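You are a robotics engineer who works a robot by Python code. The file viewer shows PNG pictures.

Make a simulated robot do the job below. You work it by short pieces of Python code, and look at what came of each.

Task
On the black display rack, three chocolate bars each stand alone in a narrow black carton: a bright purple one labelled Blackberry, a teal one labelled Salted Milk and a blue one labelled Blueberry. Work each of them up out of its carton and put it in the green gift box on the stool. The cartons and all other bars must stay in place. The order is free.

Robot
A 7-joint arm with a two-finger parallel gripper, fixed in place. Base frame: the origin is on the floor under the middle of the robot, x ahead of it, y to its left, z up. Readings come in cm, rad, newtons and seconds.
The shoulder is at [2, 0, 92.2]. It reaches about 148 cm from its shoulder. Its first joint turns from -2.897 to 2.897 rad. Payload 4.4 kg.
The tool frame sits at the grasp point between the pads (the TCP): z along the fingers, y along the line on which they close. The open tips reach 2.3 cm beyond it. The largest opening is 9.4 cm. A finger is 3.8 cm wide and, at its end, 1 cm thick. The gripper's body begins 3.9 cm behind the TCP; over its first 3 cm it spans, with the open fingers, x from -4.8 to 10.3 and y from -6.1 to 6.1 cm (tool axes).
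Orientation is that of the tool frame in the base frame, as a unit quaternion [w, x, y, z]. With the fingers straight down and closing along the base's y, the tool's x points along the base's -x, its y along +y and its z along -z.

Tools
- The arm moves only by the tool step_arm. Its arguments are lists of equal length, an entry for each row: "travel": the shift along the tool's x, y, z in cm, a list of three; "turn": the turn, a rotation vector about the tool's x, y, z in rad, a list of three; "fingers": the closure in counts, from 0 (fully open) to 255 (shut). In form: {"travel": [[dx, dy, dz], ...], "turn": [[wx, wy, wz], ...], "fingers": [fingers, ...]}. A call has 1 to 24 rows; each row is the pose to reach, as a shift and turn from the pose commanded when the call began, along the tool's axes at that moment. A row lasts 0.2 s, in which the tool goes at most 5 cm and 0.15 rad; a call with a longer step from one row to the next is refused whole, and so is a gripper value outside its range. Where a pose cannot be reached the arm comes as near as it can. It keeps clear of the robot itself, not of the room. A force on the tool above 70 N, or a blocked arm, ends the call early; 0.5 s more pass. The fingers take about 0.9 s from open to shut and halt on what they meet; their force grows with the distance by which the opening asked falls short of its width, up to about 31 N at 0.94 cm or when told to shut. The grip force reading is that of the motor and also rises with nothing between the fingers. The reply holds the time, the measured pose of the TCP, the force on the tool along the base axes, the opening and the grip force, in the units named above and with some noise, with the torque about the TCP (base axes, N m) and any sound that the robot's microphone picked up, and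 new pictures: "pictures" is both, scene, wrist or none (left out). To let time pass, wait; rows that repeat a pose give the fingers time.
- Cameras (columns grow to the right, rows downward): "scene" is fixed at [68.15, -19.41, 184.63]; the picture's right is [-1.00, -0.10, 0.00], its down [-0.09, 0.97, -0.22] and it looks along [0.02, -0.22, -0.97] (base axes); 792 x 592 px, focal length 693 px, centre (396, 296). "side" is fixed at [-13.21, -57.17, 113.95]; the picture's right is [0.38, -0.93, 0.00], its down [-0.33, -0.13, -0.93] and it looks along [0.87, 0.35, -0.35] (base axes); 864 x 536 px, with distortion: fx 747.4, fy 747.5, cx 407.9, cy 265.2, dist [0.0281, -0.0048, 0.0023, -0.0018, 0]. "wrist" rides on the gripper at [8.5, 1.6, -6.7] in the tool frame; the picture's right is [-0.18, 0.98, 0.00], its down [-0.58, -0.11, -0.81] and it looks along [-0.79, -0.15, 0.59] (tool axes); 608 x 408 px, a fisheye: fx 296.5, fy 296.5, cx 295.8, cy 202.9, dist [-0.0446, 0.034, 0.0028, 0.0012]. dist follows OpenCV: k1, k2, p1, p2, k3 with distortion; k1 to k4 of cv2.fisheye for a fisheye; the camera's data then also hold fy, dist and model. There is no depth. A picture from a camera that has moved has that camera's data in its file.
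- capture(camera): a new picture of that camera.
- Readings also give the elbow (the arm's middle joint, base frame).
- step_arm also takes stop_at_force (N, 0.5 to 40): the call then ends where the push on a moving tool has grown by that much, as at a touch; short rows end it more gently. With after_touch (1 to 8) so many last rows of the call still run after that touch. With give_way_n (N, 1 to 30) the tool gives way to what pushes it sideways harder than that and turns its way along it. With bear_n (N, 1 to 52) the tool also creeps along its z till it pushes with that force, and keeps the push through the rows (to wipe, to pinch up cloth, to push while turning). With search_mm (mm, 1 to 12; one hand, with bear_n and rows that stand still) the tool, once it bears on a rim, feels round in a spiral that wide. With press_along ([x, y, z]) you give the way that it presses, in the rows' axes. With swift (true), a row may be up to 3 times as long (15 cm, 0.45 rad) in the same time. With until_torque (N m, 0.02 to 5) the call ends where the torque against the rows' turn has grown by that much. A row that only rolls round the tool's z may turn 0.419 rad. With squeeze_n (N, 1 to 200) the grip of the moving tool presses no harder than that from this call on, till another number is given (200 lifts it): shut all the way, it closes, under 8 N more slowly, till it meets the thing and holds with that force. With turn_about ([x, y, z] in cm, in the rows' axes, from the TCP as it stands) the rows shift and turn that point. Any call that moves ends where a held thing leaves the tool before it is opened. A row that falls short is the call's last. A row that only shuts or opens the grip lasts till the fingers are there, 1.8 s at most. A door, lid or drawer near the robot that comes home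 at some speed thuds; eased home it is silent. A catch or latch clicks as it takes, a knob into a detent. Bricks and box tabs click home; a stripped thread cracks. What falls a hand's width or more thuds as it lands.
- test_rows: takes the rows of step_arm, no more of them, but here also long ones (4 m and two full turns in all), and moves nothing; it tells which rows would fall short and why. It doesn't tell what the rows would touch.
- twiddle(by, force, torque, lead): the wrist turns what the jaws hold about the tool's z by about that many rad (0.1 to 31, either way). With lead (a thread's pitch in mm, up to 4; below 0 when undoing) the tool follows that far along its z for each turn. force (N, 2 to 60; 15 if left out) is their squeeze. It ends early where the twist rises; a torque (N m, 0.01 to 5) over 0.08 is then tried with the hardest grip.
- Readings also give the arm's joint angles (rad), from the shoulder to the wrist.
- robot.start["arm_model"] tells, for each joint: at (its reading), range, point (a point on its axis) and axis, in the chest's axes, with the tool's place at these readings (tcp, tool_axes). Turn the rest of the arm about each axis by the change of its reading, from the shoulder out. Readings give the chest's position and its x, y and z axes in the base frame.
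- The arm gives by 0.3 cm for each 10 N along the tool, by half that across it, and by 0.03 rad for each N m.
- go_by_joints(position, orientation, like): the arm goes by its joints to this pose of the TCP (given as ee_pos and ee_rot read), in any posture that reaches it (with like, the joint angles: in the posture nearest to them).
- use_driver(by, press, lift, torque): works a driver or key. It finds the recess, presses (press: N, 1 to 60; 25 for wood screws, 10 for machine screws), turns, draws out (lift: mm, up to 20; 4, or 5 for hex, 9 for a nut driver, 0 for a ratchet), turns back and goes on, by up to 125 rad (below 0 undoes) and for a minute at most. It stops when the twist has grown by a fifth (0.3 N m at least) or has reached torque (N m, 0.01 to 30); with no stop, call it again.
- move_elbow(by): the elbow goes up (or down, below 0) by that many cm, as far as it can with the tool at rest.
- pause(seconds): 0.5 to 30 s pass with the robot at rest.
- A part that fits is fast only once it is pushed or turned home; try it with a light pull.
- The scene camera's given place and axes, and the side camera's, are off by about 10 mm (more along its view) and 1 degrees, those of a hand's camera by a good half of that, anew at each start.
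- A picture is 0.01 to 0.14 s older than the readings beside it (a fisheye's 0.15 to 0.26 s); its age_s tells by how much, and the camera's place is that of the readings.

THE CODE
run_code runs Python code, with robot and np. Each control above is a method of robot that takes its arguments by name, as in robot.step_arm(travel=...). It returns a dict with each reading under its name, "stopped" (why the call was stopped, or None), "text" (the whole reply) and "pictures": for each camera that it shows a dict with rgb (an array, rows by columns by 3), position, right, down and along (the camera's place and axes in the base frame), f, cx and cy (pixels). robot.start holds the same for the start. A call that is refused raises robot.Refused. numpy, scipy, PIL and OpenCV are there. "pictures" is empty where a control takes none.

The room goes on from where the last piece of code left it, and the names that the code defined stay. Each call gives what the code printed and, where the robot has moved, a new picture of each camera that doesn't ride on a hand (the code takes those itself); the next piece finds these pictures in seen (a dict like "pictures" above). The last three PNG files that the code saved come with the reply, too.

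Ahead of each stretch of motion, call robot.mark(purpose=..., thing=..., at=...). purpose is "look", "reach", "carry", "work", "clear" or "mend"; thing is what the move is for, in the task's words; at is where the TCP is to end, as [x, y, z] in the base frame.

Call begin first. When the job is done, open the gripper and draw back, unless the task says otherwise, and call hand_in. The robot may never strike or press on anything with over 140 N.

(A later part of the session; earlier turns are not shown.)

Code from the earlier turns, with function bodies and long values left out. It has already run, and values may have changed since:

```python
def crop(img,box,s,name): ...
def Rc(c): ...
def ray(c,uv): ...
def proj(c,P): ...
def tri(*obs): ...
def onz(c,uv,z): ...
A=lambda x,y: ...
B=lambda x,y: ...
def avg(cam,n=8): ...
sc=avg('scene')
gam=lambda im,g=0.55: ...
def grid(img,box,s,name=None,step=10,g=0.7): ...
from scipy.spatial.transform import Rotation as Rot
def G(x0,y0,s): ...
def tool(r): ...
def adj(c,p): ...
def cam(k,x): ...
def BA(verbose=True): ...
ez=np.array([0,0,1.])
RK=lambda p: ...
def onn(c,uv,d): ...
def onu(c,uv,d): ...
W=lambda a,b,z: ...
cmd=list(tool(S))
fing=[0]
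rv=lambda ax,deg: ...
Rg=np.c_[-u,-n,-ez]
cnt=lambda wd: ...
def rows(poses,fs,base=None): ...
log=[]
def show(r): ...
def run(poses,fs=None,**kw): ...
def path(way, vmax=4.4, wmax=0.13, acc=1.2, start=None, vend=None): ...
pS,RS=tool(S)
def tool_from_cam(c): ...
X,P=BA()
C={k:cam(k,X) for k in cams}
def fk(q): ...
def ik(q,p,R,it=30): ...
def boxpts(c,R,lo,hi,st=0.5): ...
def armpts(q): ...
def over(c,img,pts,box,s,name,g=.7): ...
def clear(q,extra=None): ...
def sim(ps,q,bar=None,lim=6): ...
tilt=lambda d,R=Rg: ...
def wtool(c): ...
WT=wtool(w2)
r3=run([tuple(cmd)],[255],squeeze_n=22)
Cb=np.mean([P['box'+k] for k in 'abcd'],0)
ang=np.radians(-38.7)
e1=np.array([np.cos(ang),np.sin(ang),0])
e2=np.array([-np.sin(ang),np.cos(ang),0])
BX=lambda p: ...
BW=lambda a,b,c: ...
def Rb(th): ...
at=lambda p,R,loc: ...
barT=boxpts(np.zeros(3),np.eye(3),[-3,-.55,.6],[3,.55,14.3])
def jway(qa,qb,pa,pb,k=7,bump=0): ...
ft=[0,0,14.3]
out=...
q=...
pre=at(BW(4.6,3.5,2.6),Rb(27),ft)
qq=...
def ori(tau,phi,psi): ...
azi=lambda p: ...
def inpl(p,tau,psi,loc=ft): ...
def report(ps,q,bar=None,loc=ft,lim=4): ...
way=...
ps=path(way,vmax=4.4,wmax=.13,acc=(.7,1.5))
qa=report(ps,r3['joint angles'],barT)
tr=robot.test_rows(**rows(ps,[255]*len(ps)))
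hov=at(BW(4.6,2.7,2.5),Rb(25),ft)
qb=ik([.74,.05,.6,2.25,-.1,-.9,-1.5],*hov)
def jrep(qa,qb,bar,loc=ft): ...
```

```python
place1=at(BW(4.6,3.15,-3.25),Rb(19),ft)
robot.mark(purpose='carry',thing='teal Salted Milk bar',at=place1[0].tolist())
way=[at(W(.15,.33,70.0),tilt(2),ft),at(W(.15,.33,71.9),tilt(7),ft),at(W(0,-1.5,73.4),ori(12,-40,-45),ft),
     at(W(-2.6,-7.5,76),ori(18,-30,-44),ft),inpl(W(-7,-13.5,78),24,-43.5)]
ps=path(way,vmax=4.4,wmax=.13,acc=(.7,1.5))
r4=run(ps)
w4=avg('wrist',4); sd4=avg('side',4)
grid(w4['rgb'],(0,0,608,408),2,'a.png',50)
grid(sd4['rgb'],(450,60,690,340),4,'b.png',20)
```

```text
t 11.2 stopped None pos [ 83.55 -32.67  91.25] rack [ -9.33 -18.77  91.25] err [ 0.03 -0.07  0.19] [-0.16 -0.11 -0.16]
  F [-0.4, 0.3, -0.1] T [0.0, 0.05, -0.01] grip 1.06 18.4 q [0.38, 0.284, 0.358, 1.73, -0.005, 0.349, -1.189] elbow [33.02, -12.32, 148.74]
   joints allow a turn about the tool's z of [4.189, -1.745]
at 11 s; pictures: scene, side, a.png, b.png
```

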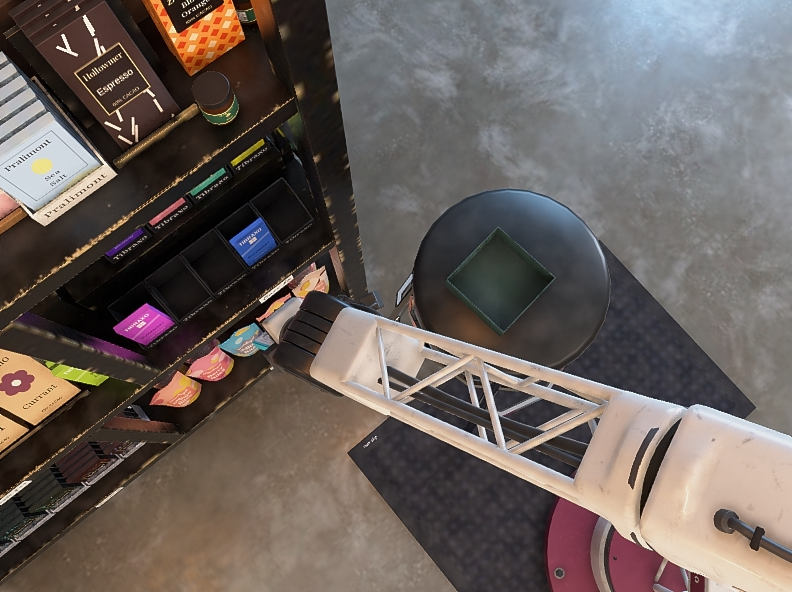

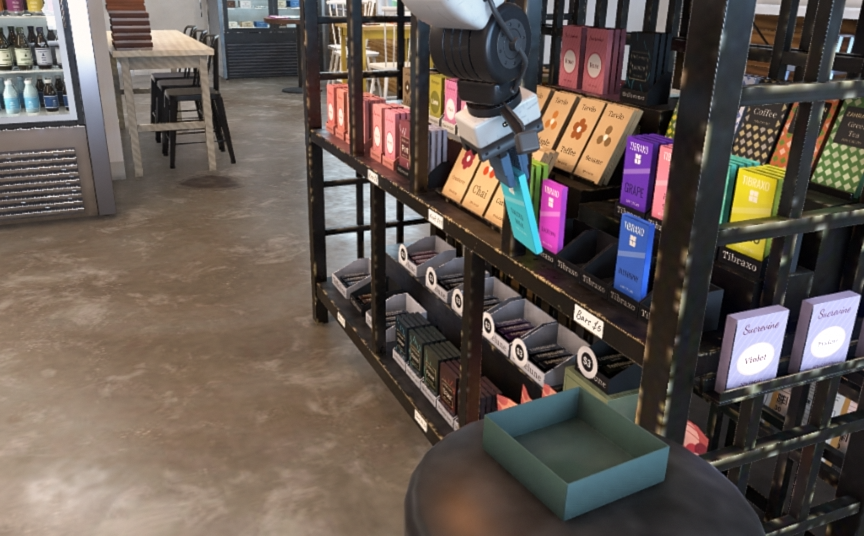

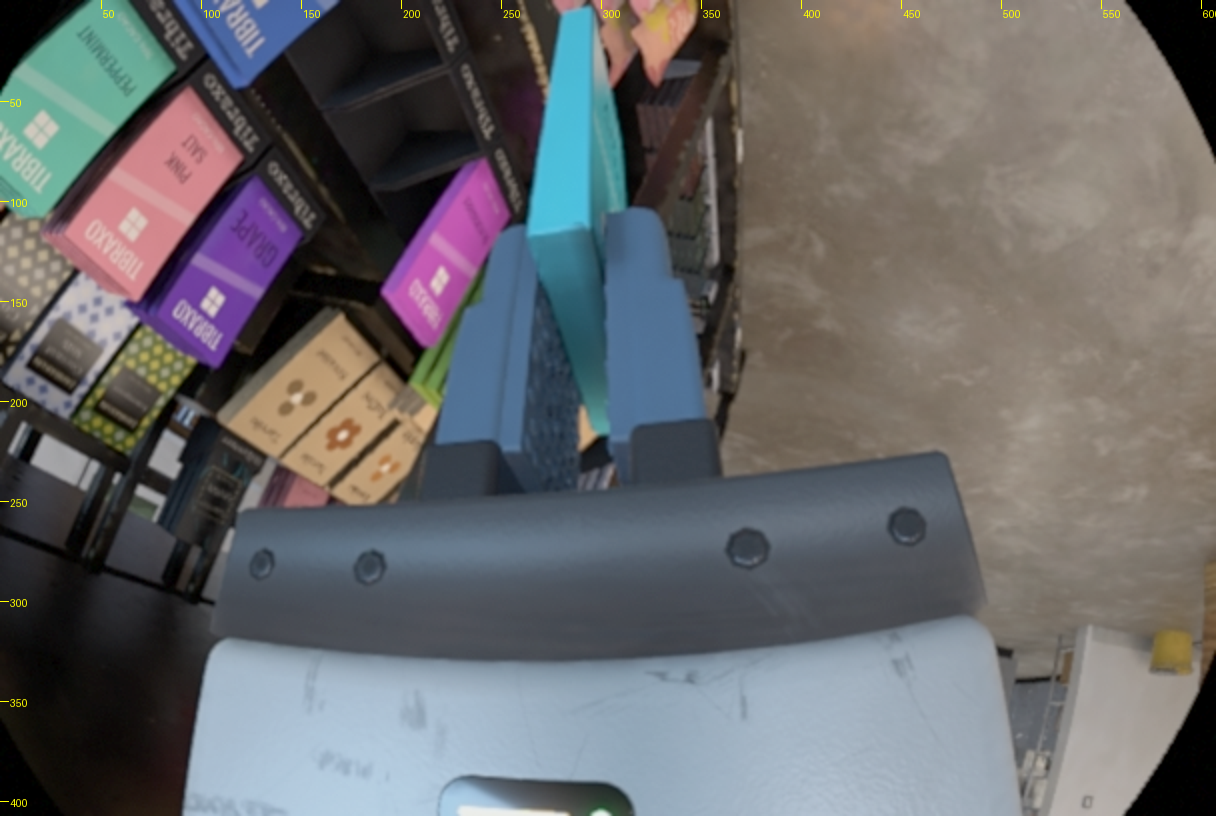

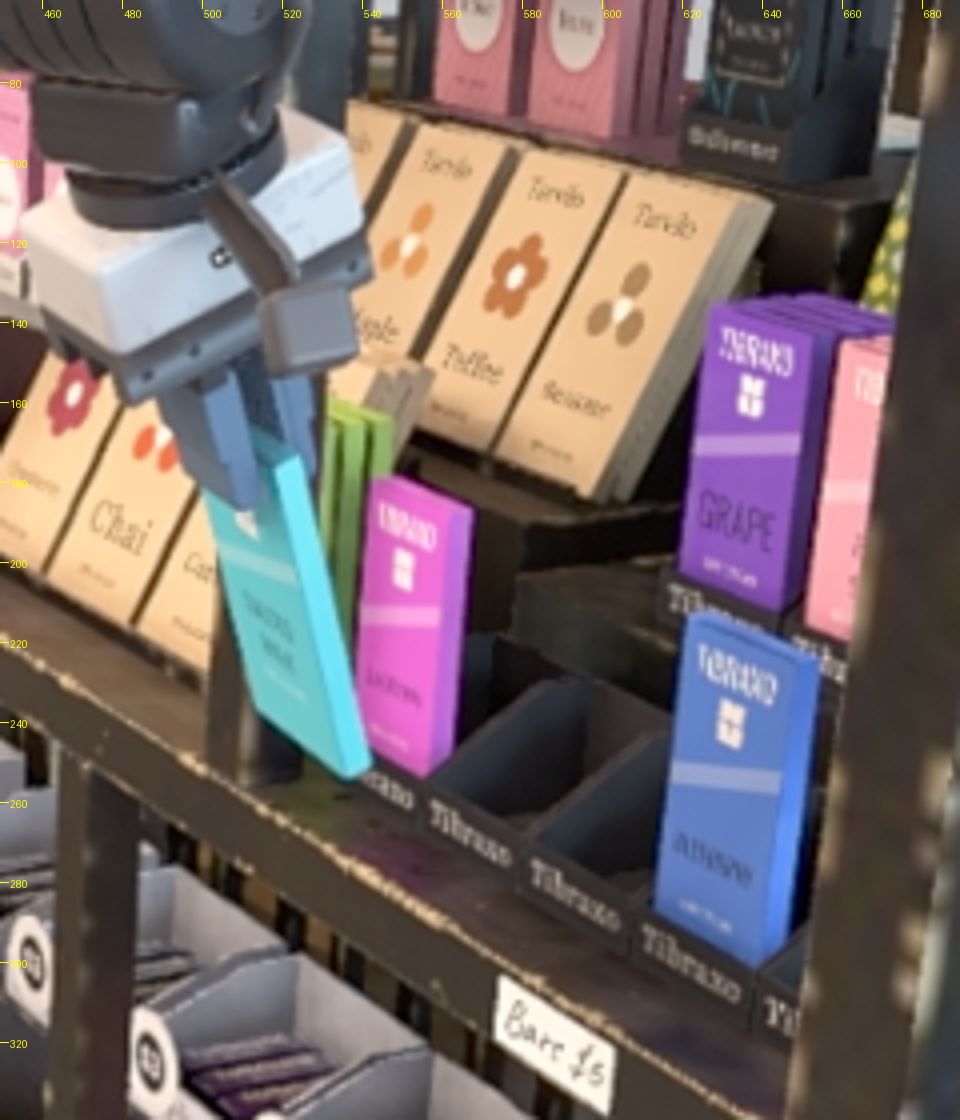

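```python
def intool(c,uv,pose,ax,val):
    o,d=ray(c,uv); p,R=pose; o=R.T@(o-p); d=R.T@d; return o+d*(val-o[ax])/d[ax]
ga=G(450,60,4); T4=tool(r4)
for nm,uv in {'foot near front':(346,781),'foot near back':(374,769),'top near back':(298,452),'top near front':(270,465)}.items(): print(nm,intool(C['sd'],ga(*uv),T4,0,3.0))
print('foot far front',intool(C['sd'],ga(255,711),T4,0,-3.0))
I=(np.zeros(3),np.eye(3))
for uv in [(280.5,6),(296,3.5)]: print(intool(WT,uv,I,2,14.3))
quat=lambda R:np.roll(Rot.from_matrix(R).as_quat(),1).tolist()
def goj(pose,like):
    r=robot.go_by_joints(position=pose[0].tolist(),orientation=quat(pose[1]),like=[float(x) for x in like]); log.append(r)
    cmd[:]=tool(r) if r['stopped'] else pose
    show(r); return r
hov=at(BW(4.6,2.7,3.2),Rb(25),ft)
qb=ik([.74,.05,.58,2.25,-.1,-.9,-1.5],*hov); print(qb); jrep(r4['joint angles'],qb,barT)
r5=goj(hov,qb)
w5=avg('wrist'); sd5=avg('side'); sc5=avg('scene')
grid(w5['rgb'],(0,0,608,408),2,'a.png',50)
grid(sc5['rgb'],(435,215,595,375),7,'b.png',g=0.6)
```

```text
foot near front [ 3.    0.56 14.3 ]
foot near back [ 3.   -0.62 14.47]
top near back [ 3.   -0.43  0.57]
top near front [3.   0.66 0.49]
foot far front [-3.    0.57 14.4 ]
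[ 2.74 -0.64 14.3 ]
[ 2.72  0.46 14.3 ]
[ 0.74  0.09  0.61  2.23 -0.08 -0.93 -1.55]
[ -7.01 -13.48  78.16] [19.18 33.07  6.49] z 91.2 {}
[-10.49 -12.97  76.61] [19.31 29.55  4.95] z 89.2 {}
[-13.99 -12.82  75.34] [19.06 26.06  3.67] z 87.4 {'shelf': (9.6, 'bar')}
[-17.46 -13.05  74.33] [18.45 22.63  2.67] z 85.8 {'postR': (7.8, 'bar'), 'shelf': (9.1, 'bar')}
[-20.88 -13.64  73.6 ] [17.48 19.31  1.94] z 84.5 {'postR': (7.0, 'bar'), 'shelf': (9.2, 'bar')}
[-24.21 -14.61  73.15] [16.15 16.1   1.48] z 83.3 {'postR': (7.9, 'bar'), 'shelf': (9.9, 'bar')}
[-27.43 -15.93  72.96] [14.47 13.04  1.3 ] z 82.4 {'postR': (9.2, 'bar')}
[-30.53 -17.6   73.04] [12.47 10.16  1.38] z 81.7 {}
[-33.47 -19.62  73.39] [10.14  7.46  1.73] z 81.2 {}
[-36.23 -21.95  74.  ] [7.51 4.97 2.34] z 81.0 {}
[-38.81 -24.59  74.87] [4.6 2.7 3.2] z 80.9 {}
Traceback (most recent call last):
  File "code18", line 16, in <module>
    r5=goj(hov,qb)
  File "code18", line 11, in goj
    r=robot.go_by_joints(position=pose[0].tolist(),orientation=quat(pose[1]),like=[float(x) for x in like]); log.append(r)
Refused: it found no way there; nothing moved
at 11 s; pictures: scene, side
```

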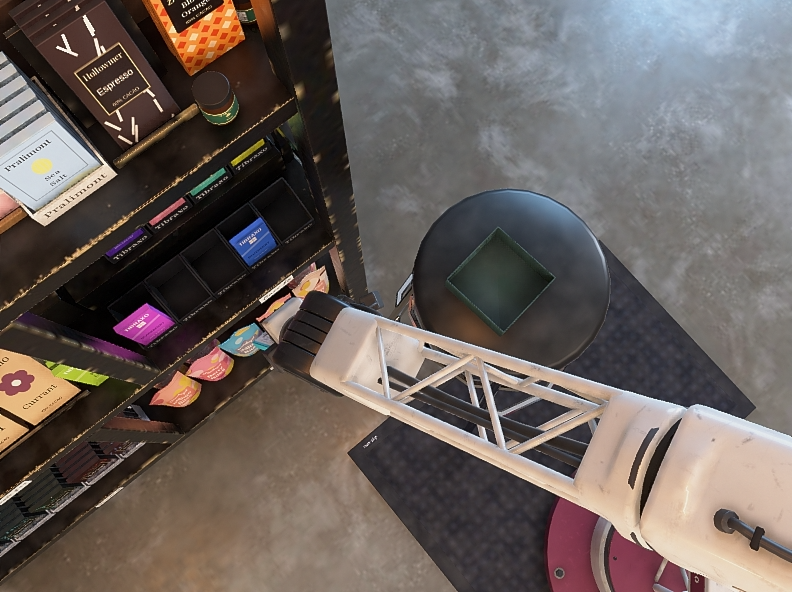

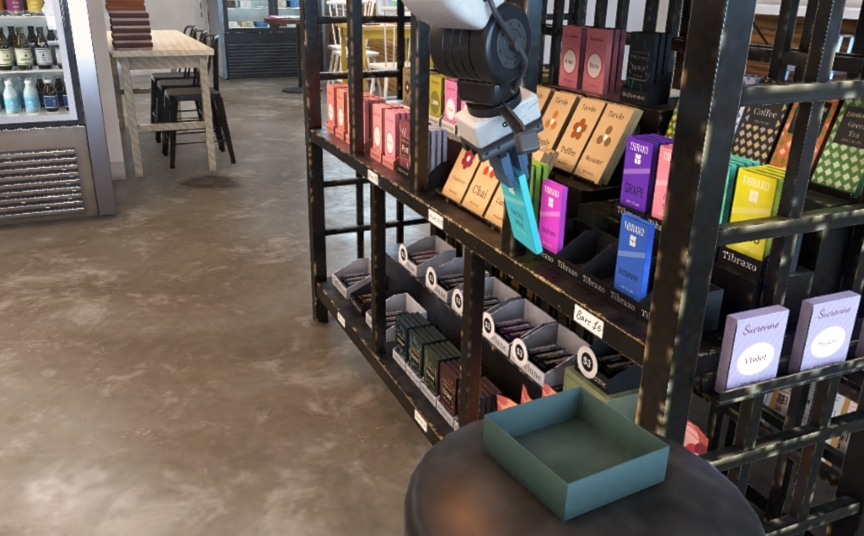

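```python
def test(ps): 
    try: return robot.test_rows(**rows(ps,[fing[0]]*len(ps)))['text']
    except robot.Refused as e: return 'REF '+str(e)
print('direct',test([hov,place1]))
q4=np.array(r4['joint angles'])
def jrows(qa,qb,N,pa,pb):
    out=[]; fa=fk(qa); fb=fk(qb)
    for s in np.linspace(0,1,N+1)[1:]:
        p,R,_=fk(qa+(qb-qa)*s); out.append((p+(1-s)*(pa[0]-fa[0])+s*(pb[0]-fb[0]),R))
    return out
for N in (8,9,10,11,12):
    pj=jrows(q4,qb,N,cmd,hov); print(N,test(pj+[place1]))
for th in (90,70,55,45,35,25):
    print(th,test([at(BW(4.6,2.7,3.2),Rb(th),ft)]))
print(test([at(BW(4.6,2.7,3.2),Rb(th),ft) for th in range(65,15,-5)]))
print(test([inpl(BW(4.6,2.7,3.2),90-th,-38.7) for th in range(65,15,-5)]))
print(test([inpl(W(-7,-13.5,78),tau,-43.5) for tau in (30,40,50,60,70)]+[hov,place1]))
```

```text
direct would fall short: row 1, 2 (row 1: joint 3, 5 at its end (1 is at the shoulder); short by 8.4 cm and 0.157 rad; another posture of the arm reaches the last pose)
8 every row is in reach
9 every row is in reach
10 every row is in reach
11 every row is in reach
12 every row is in reach
90 every row is in reach
70 every row is in reach
55 every row is in reach
45 would fall short: row 1 (row 1: the arm would meet the robot's body; short by 7.0 cm and 0.087 rad; another posture of the arm reaches the last pose)
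35 would fall short: row 1 (row 1: joint 3 at its end (1 is at the shoulder); short by 7.1 cm and 0.105 rad; another posture of the arm reaches the last pose)
25 would fall short: row 1 (row 1: joint 3, 5 at its end (1 is at the shoulder); short by 8.4 cm and 0.157 rad; another posture of the arm reaches the last pose)
would fall short: row 4, 5, 6, 7, 8, 9, 10 (row 4: the arm would meet the robot's body; short by 1.5 cm and 0.105 rad; another posture of the arm reaches the last pose)
every row is in reach
every row is in reach
at 11 s; pictures: scene, side
```

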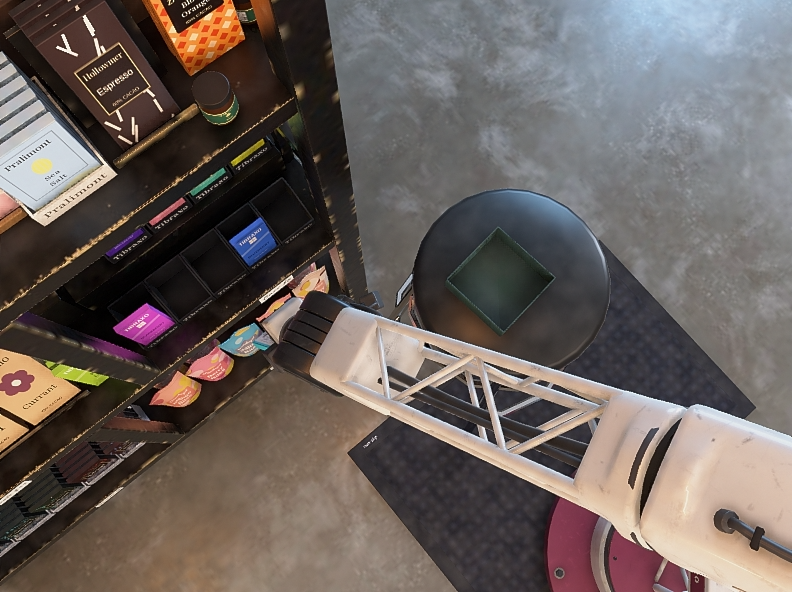

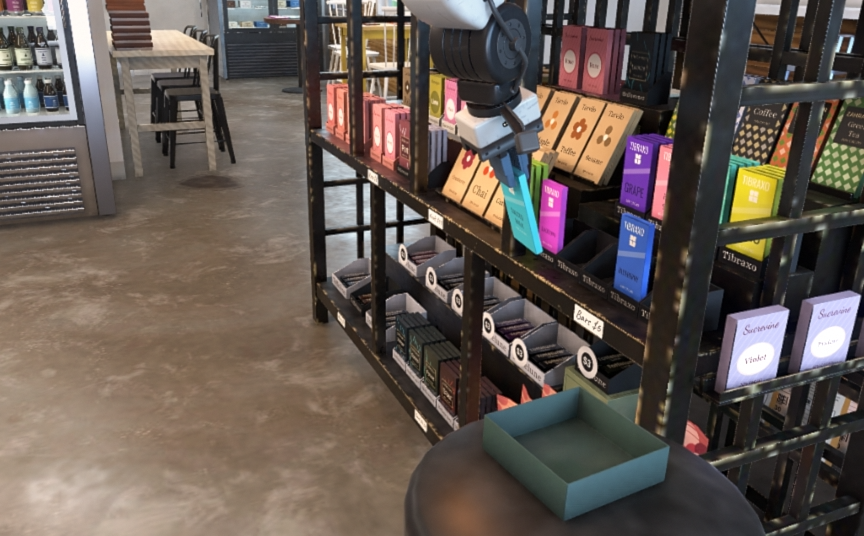

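```python
R0t=np.diag([-1.,1,-1]); Rerr=R0t@RS.T; p0t=np.array([80.84,25.95,104.0])
cmd[:]=[p0t+Rerr@(cmd[0]-pS),Rerr@cmd[1]]; show(r4)
def snap(pose,wt,eps=0,loc=ft):
    p,R=pose; f=p+R@loc; a=np.radians(azi(f)); m=np.array([-np.sin(a),np.cos(a),0]); z=R[:,2]
    ax=np.cross(z,m); ax/=np.linalg.norm(ax)
    return at(f,Rot.from_rotvec(ax*wt*(eps-np.arcsin(z@m))).as_matrix()@R,loc)
def snapall(ps,lo=(22,28),hi=(52,62),eps=0,loc=ft):
    out=[]
    for p,R in ps:
        tau=np.degrees(np.arccos(-R[2,2])); out.append(snap((p,R),np.interp(tau,[*lo,*hi],[0,1,1,0]),eps,loc))
    return out
way=[inpl(W(-14,-16,77.8),34,-42.5),inpl(W(-22,-18.8,77.2),45,-41.2),inpl(W(-30.5,-21.8,76.2),55,-40),
     at(BW(4.9,3.7,2.8),Rb(27),ft),at(BW(4.6,2.5,0.3),Rb(23),ft)]
ps0=path(way,vmax=4.4,wmax=.13,acc=(1.8,.9))
for eps in (-.01,-.006,-.004,-.002,-.001,0,.001,.002,.004,.006,.01):
    print(eps,test(snapall(ps0,eps=eps)+[place1])[:90])
ps=snapall(ps0); report(ps,q4,barT)
```

```text
t 11.2 stopped None pos [ 83.55 -32.67  91.25] rack [ -9.33 -18.77  91.25] err [-0.03  0.06  0.05] [-0.05 -0.11 -0.16]
  F [-0.4, 0.3, -0.1] T [0.0, 0.05, -0.01] grip 1.06 18.4 q [0.38, 0.284, 0.358, 1.73, -0.005, 0.349, -1.189] elbow [33.02, -12.32, 148.74]
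   joints allow a turn about the tool's z of [4.189, -1.745]
-0.01 would fall short: row 7, 8, 9, 10, 11, 12, 13, 14 (row 7: joint 3 at its end (1 is at the 
-0.006 would fall short: row 7, 8, 9, 10, 11, 12, 13, 14 (row 7: joint 3 at its end (1 is at the 
-0.004 every row is in reach
-0.002 every row is in reach
-0.001 every row is in reach
0 every row is in reach
0.001 every row is in reach
0.002 every row is in reach
0.004 every row is in reach
0.006 every row is in reach
0.01 would fall short: row 9, 10, 11, 12, 13, 14 (row 9: the arm would meet the robot's body; s
[ -7.78 -13.64  78.11] [18.94 32.31  6.45] z 91.1 [ 0.39  0.27  0.37  1.75 -0.    0.32 -1.2 ] {}
[ -9.82 -14.45  78.03] [17.91 30.38  6.36] z 90.6 [ 0.4   0.23  0.39  1.79 -0.    0.23 -1.22] {}
[-13.06 -15.67  77.86] [16.34 27.29  6.19] z 89.9 [ 0.43  0.18  0.42  1.87 -0.    0.1  -1.26] {}
[-16.61 -16.9   77.63] [14.71 23.91  5.96] z 89.0 [ 0.47  0.13  0.47  1.93 -0.   -0.04 -1.3 ] {}
[-20.16 -18.14  77.36] [13.09 20.51  5.69] z 87.9 [ 0.5   0.08  0.52  1.98 -0.   -0.18 -1.35] {}
[-23.76 -19.44  77.04] [11.4  17.08  5.37] z 86.7 [ 0.54  0.04  0.56  2.04 -0.   -0.32 -1.4 ] {}
[-27.6  -20.78  76.62] [ 9.64 13.42  4.95] z 85.5 [ 0.58  0.02  0.6   2.08 -0.   -0.46 -1.45] {}
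[-31.44 -22.14  76.05] [7.85 9.75 4.39] z 84.0 [ 0.63 -0.    0.64  2.12 -0.   -0.6  -1.5 ] {}
[-35.02 -23.49  75.48] [6.12 6.34 3.81] z 82.8 [ 0.67 -0.01  0.68  2.14 -0.02 -0.71 -1.54] {}
[-37.55 -24.35  74.63] [4.99 3.93 2.97] z 81.2 [ 0.72 -0.01  0.73  2.15 -0.05 -0.82 -1.55] {}
[-38.58 -24.56  73.33] [4.66 2.93 1.66] z 79.3 [ 0.74  0.01  0.77  2.14 -0.07 -0.92 -1.56] {}
[-38.92 -24.58  72.34] [4.6  2.59 0.67] z 78.0 [ 0.75  0.03  0.79  2.13 -0.08 -0.97 -1.56] {}
[-39.01 -24.57  71.97] [4.6 2.5 0.3] z 77.6 [ 0.75  0.04  0.8   2.12 -0.08 -0.99 -1.56] {}
at 11 s; pictures: scene, side
```

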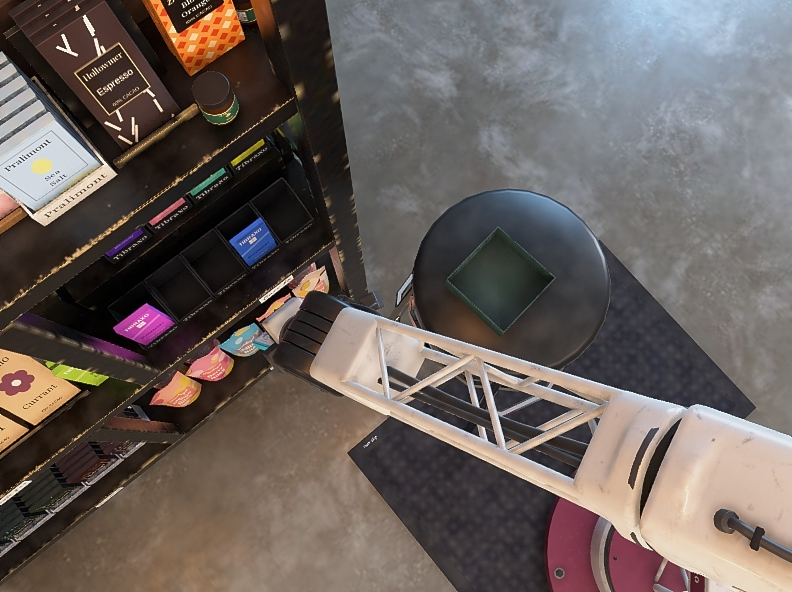

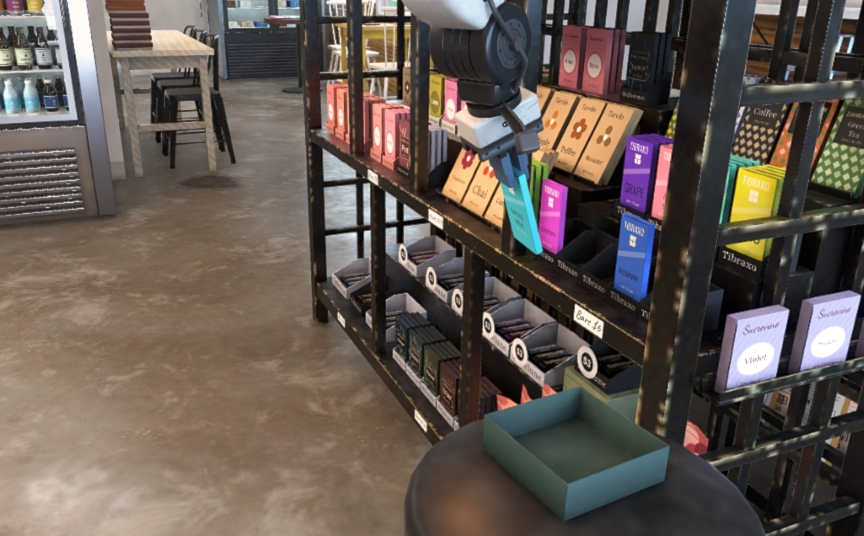

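```python
ps=snapall(ps0,eps=0.001)
r5=run(ps)
w5=avg('wrist'); sd5=avg('side'); sc5=avg('scene')
grid(w5['rgb'],(0,0,608,408),2,'a.png',50)
grid(sc5['rgb'],(435,215,595,375),7,'b.png',g=0.6)
grid(sd5['rgb'],(400,320,700,536),4,'c.png',20)
```

```text
t 14.1 stopped None pos [ 48.15 -41.37  77.57] rack [-40.54 -37.6   77.57] err [-0.01 -0.08  0.02] [-0.15  0.1   0.05]
  F [0.0, -0.5, 0.1] T [0.04, 0.02, -0.02] grip 1.06 19.0 q [0.749, 0.049, 0.784, 2.135, -0.08, -0.995, -1.559] elbow [24.16, -20.46, 145.03]
   joints allow a turn about the tool's z of [4.538, -1.396]
at 14 s; pictures: scene, side, a.png, b.png, c.png
```

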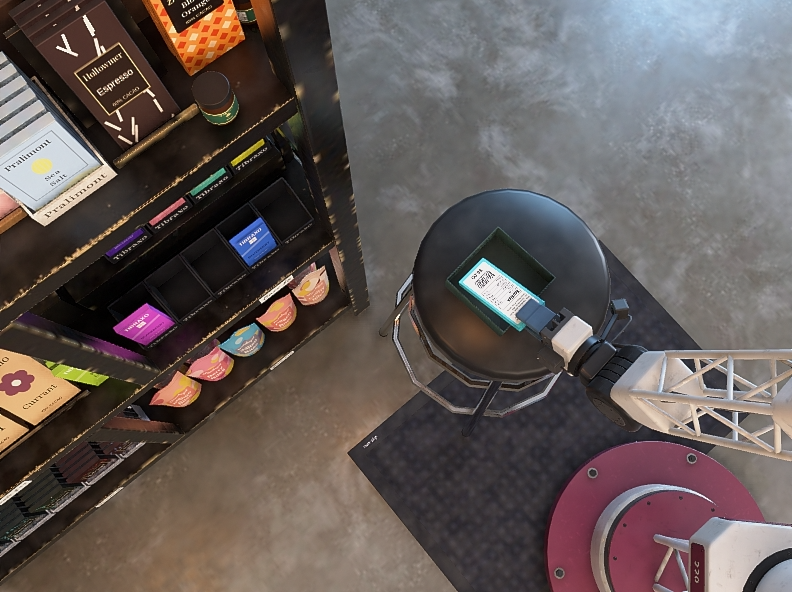

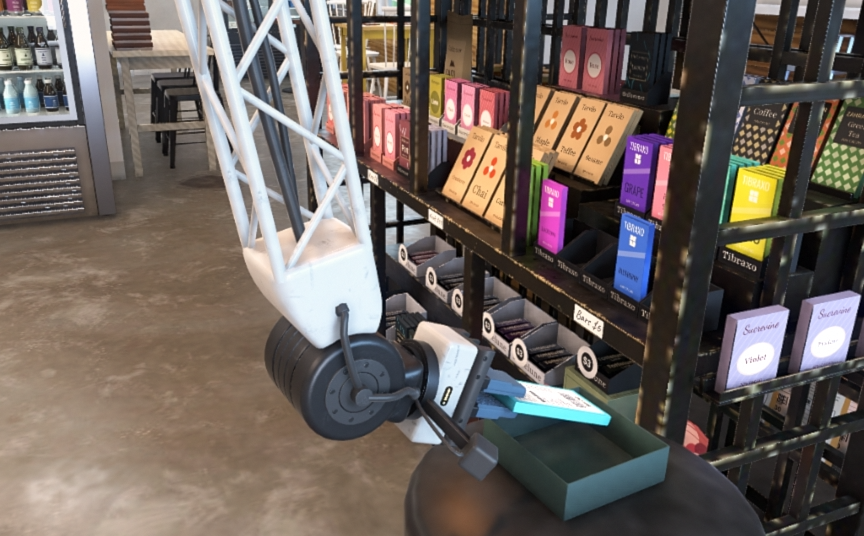

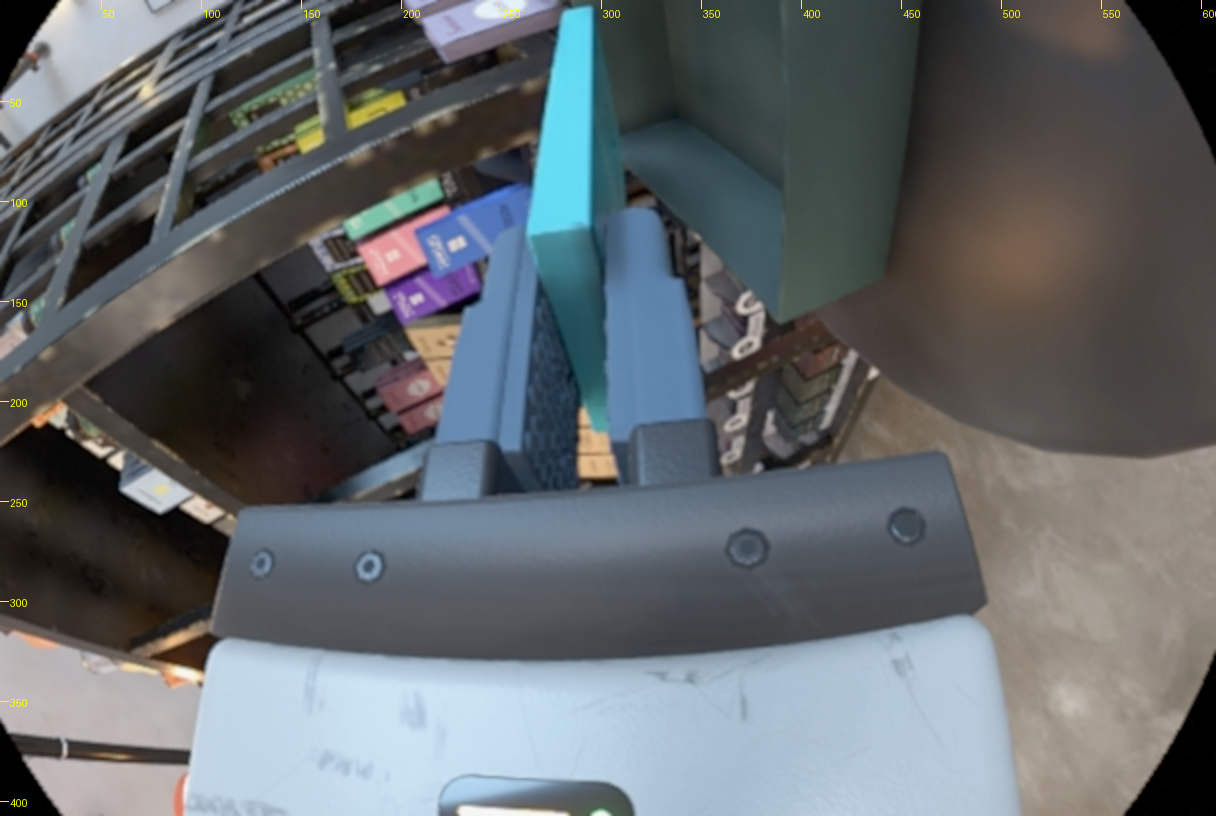

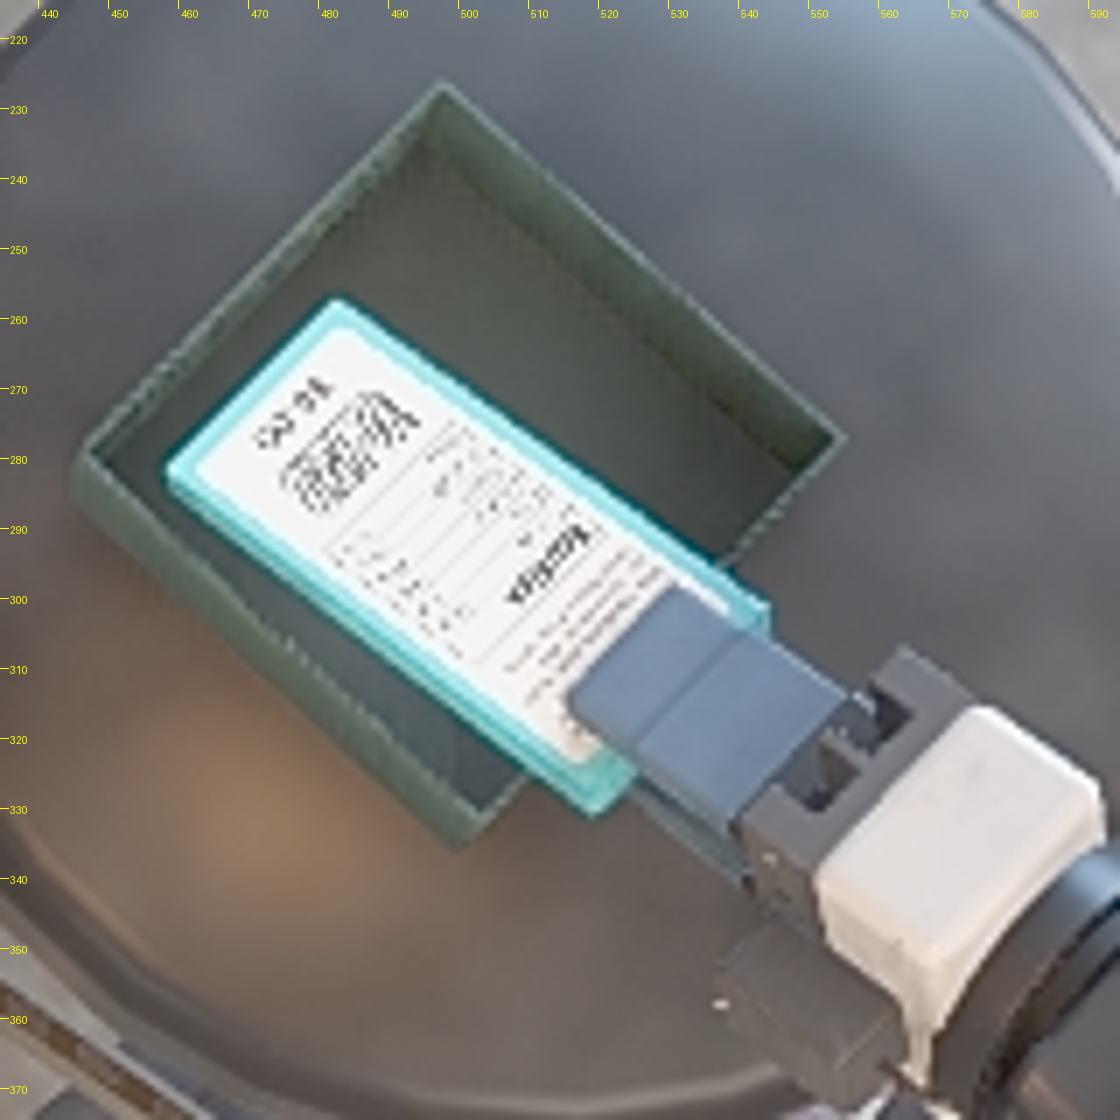

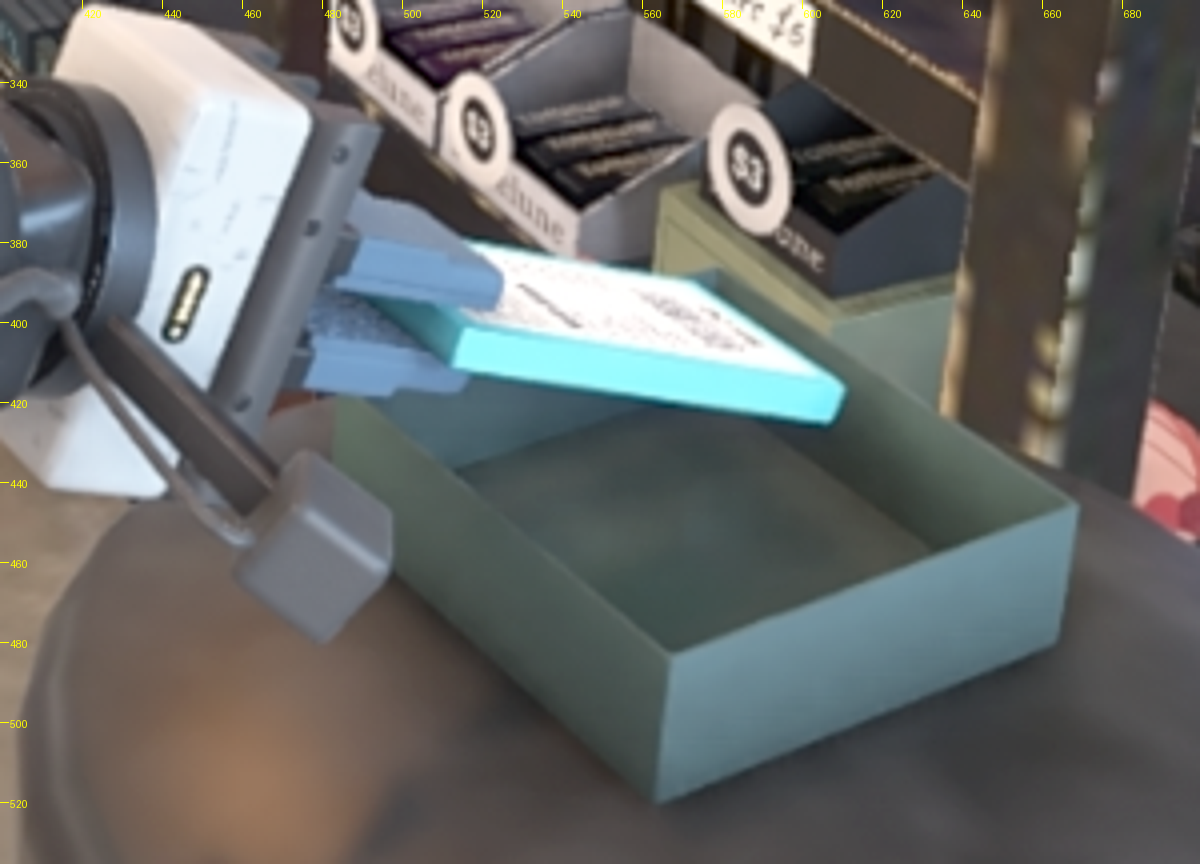

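```python
from scipy.ndimage import map_coordinates
ga=G(435,215,7); gc=G(400,320,4); T5=tuple(cmd)
for nm,(a,b) in {'foot -e2 top':((336,296),(847,388)),'foot +e2 top':((165,463),(696,281)),'head -e2 top':((772,605),(470,326))}.items():
    p,e=tri((C['sc'],ga(*a)),(C['sd'],gc(*b))); print(nm,BX(p),e,'tool',T5[1].T@(p-T5[0]))
print(intool(C['sc'],ga(598,786),T5,1,-.55),intool(C['sc'],ga(593,819),T5,1,.55))
for k in 'abcd': print(k,BX(P['box'+k]))
def prof(c,img,f,ts,ss):
    # mean colour along s for each offset t; f(s,t) gives a 3D point
    out=[]
    for t in ts:
        uv=proj(c,[f(s,t) for s in ss])-.5
        out.append([map_coordinates(img[...,k].astype(float),[uv[:,1],uv[:,0]],order=1).mean() for k in range(3)])
    return np.array(out)
ts=np.arange(5.9,7.01,0.02)
def rims(img,which=range(4)):
  for i,(nm,f) in enumerate({'+e1':lambda s,t:BW(t,s,0),'-e1':lambda s,t:BW(-t,s,0),'+e2':lambda s,t:BW(s,t,0),'-e2':lambda s,t:BW(s,-t,0)}.items()):
    if i in which: print(nm,[round(ts[prof(C['sc'],img,f,ts,np.linspace(a,a+3.5,40))[:,1].argmax()],2) for a in (-5.5,-1.75,2)])
rims(sc['rgb'])
c5=adj(w5,X[12:18])
print(proj(c5,[BW(-6.5,6.5,0),BW(-6.5,6.5,-4),BW(6.3,6.3,-3.8),BW(-6.5,0,0)])*2)
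for nm,uv,v in [('c top',(781/2,321/2),6.5),('c bot',(886/2,277/2),6.5),('d floor',(677/2,118/2),6.3)]:
    print(nm,intool(c5,uv,(Cb,np.c_[e1,e2,ez]),1,v))
print(tool_from_cam(w5)[0]-cmd[0])
```

```text
foot -e2 top [ 4.6  -0.5   0.44] [0.03, 0.03] tool [ 3.   -0.13 14.25]
foot +e2 top [4.7  5.37 0.53] [0.07, 0.07] tool [-2.87 -0.25 14.3 ]
head -e2 top [-7.79 -0.4   5.78] [0.04, 0.04] tool [ 2.9  -0.21  0.75]
[-2.93 -0.55  0.71] [-3.3   0.55  0.71]
a [ 6.44 -6.5  -0.04]
b [-6.36 -6.46  0.02]
c [-6.4   6.55  0.04]
d [ 6.32  6.41 -0.02]
+e1 [np.float64(6.44), np.float64(6.42), np.float64(6.4)]
-e1 [np.float64(6.36), np.float64(6.38), np.float64(6.36)]
+e2 [np.float64(6.38), np.float64(6.36), np.float64(6.4)]
-e2 [np.float64(6.44), np.float64(6.42), np.float64(6.42)]
[[775.14 320.54]
 [877.38 273.88]
 [674.71 112.16]
 [780.   111.73]]
c top [-6.6   6.5  -0.14]
c bot [-6.75  6.5  -4.16]
d floor [ 5.7   6.3  -3.58]
[-0.09  0.17 -0.03]
at 14 s; pictures: none, as the robot has not moved
```

```python
def edges(pr,ts,ch=1):
    g=np.gradient(pr[:,ch]); 
    def pk(g):
        i=g.argmax(); m=(np.abs(ts-ts[i])<0.2); wv=np.maximum(g[m],0)**2; return round(float((wv*ts[m]).sum()/wv.sum()),2)
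    return pk(g),pk(-g)
tt=np.arange(-1.3,1.5,.02)
for z0 in (3,7,11):
    pr=prof(C['sd'],sd5['rgb'],lambda s,t:T5[0]+T5[1]@[2.97,t,s],tt,np.linspace(z0,z0+2.5,30)); print(z0,edges(pr,tt,1),pr[::7,0].round(),pr[::7,1].round())
print(tt[::7])
tt=np.arange(-4,4,.02)
for z0 in (3,7,11):
    pr=prof(C['sc'],sc5['rgb'],lambda s,t:T5[0]+T5[1]@[t,-.55,s],tt,np.linspace(z0,z0+2.5,30)); print(z0,edges(pr,tt,1),edges(pr,tt,0))
bx=boxpts(Cb,np.c_[e1,e2,ez],[-6.47,-6.53,-4],[6.53,6.47,0])
fp=np.vstack([boxpts(*T5,[-1.9,.53,-3],[1.9,1.53,2.3]),boxpts(*T5,[-1.9,-1.53,-3],[1.9,-.53,2.3])])
over(C['sd'],sd5['rgb'],np.vstack([bx,fp,T5[0]+barT@T5[1].T]),(465,350,680,530),6,'a.png')
over(c5,w5['rgb'],np.vstack([bx,fp,T5[0]+barT@T5[1].T]),(220,0,480,230),4,'b.png')
```

```text
3 (-0.57, 0.89) [255. 255. 251. 237. 235. 239. 243. 188. 131. 127. 126. 126. 126. 126.
 129. 122.  47.  27.  37.  38.] [255. 255. 248. 231. 229. 235. 253. 246. 235. 249. 251. 252. 252. 252.
 252. 226. 112.  58.  57.  57.]
7 (-0.63, 0.91) [227. 240. 240. 232. 233. 248. 247. 198. 136. 124. 122. 120. 119. 119.
 123. 125.  47.  12.  26.  29.] [221. 232. 233. 225. 226. 245. 254. 249. 237. 248. 250. 250. 250. 249.
 250. 235. 117.  41.  38.  37.]
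11 (-0.65, 0.92) [ 72.  63.  70.  97. 129. 164. 192. 180. 134. 121. 117. 115. 114. 113.
 115. 116.  50.  12.  25.  29.] [ 84.  79.  92. 124. 156. 191. 226. 246. 239. 247. 248. 248. 248. 247.
 247. 229. 120.  40.  33.  34.]
[-1.3  -1.16 -1.02 -0.88 -0.74 -0.6  -0.46 -0.32 -0.18 -0.04  0.1   0.24
  0.38  0.52  0.66  0.8   0.94  1.08  1.22  1.36]
3 (-3.52, 2.76) (-2.79, 2.75)
7 (-3.46, 2.81) (-2.74, 2.81)
11 (-3.41, 2.86) (-2.68, 2.85)
at 14 s; pictures: a.png, b.png
```

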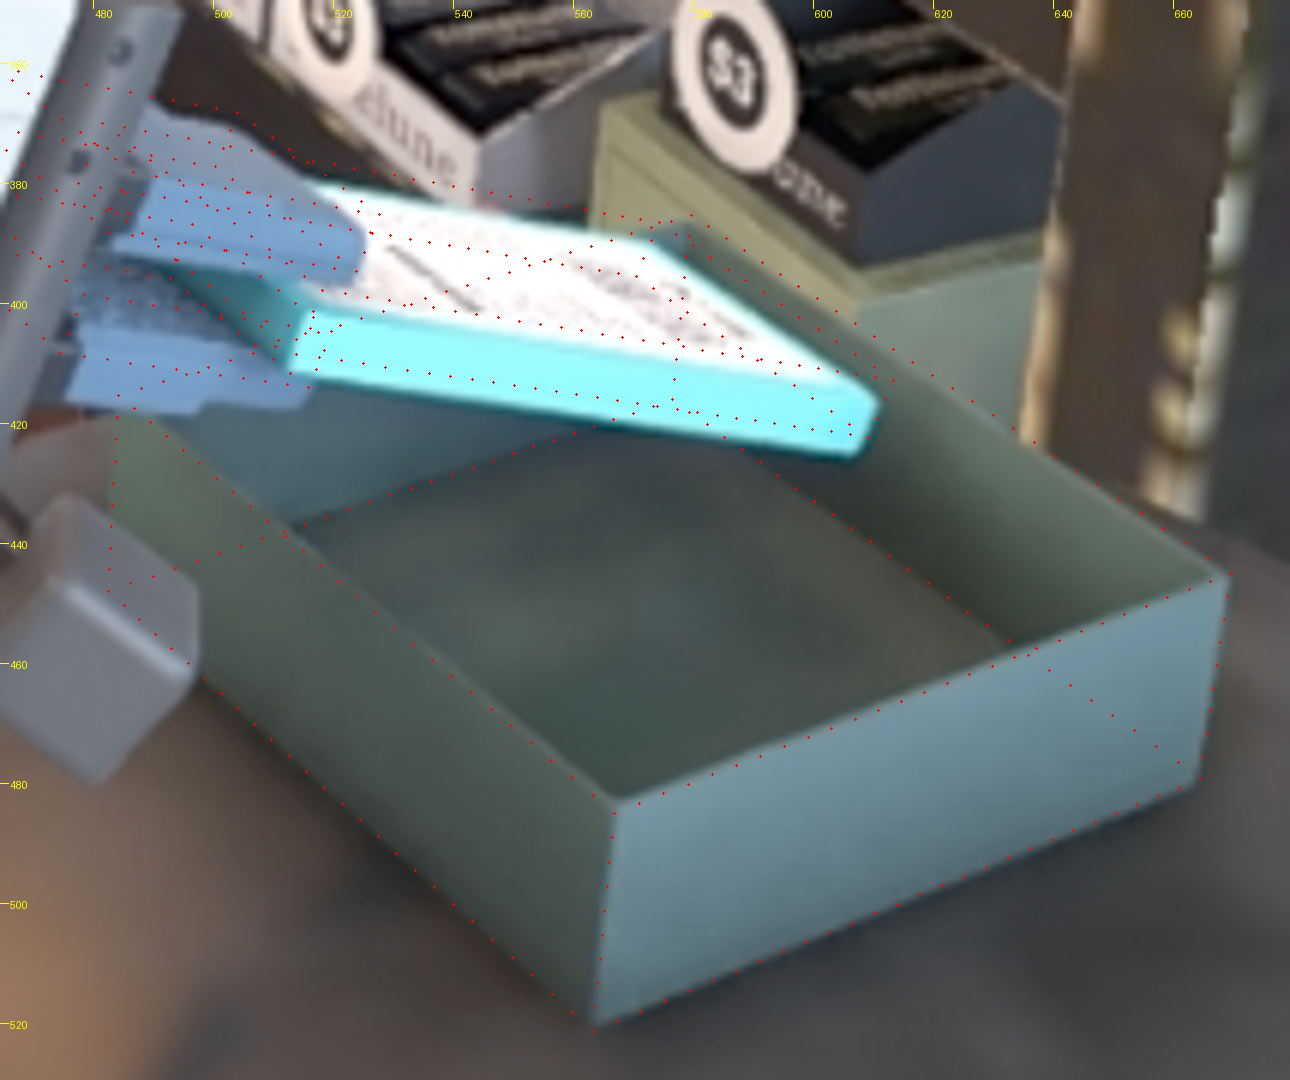

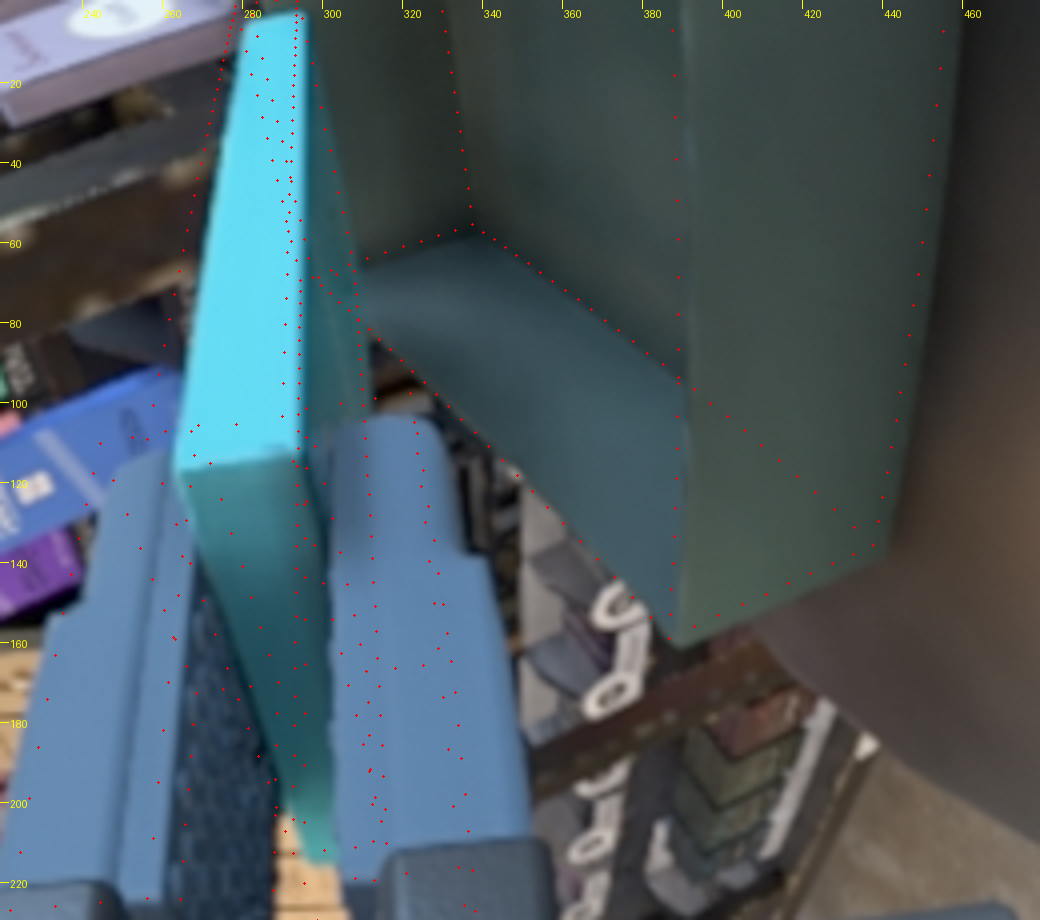

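```python
def yawed(pose,deg,loc=(0,0,7.5)):
    p,R=pose; return at(p+R@np.array(loc),R@rv([0,1,0],deg),loc)
place1=yawed(at(BW(4.75,3.12,-3.0),Rb(19.3),ft),-0.5)
ps=path([at(BW(4.7,2.85,-1.6),Rb(21),ft),place1],vmax=1.6,wmax=.06,acc=(.7,.22)); print(len(ps))
r6=run(ps+[place1])
w6=avg('wrist',4); sd6=avg('side',4); sc6=avg('scene')
grid(w6['rgb'],(220,0,480,260),4,'a.png',20)
grid(sc6['rgb'],(435,215,595,375),7,'b.png',g=0.6)
grid(sd6['rgb'],(400,320,700,536),4,'c.png',20)
```

```text
8
t 16.0 stopped None pos [ 48.49 -40.79  73.66] rack [-39.89 -37.77  73.66] err [ 0.12 -0.05  0.27] [-0.42 -0.31 -0.26]
  F [1.1, 0.9, 5.8] T [0.07, -0.2, 0.0] grip 1.06 18.1 q [0.74, 0.108, 0.857, 2.079, -0.073, -1.145, -1.562] elbow [27.38, -23.09, 141.28]
   joints allow a turn about the tool's z of [4.538, -1.396]
at 16 s; pictures: scene, side, a.png, b.png, c.png
```

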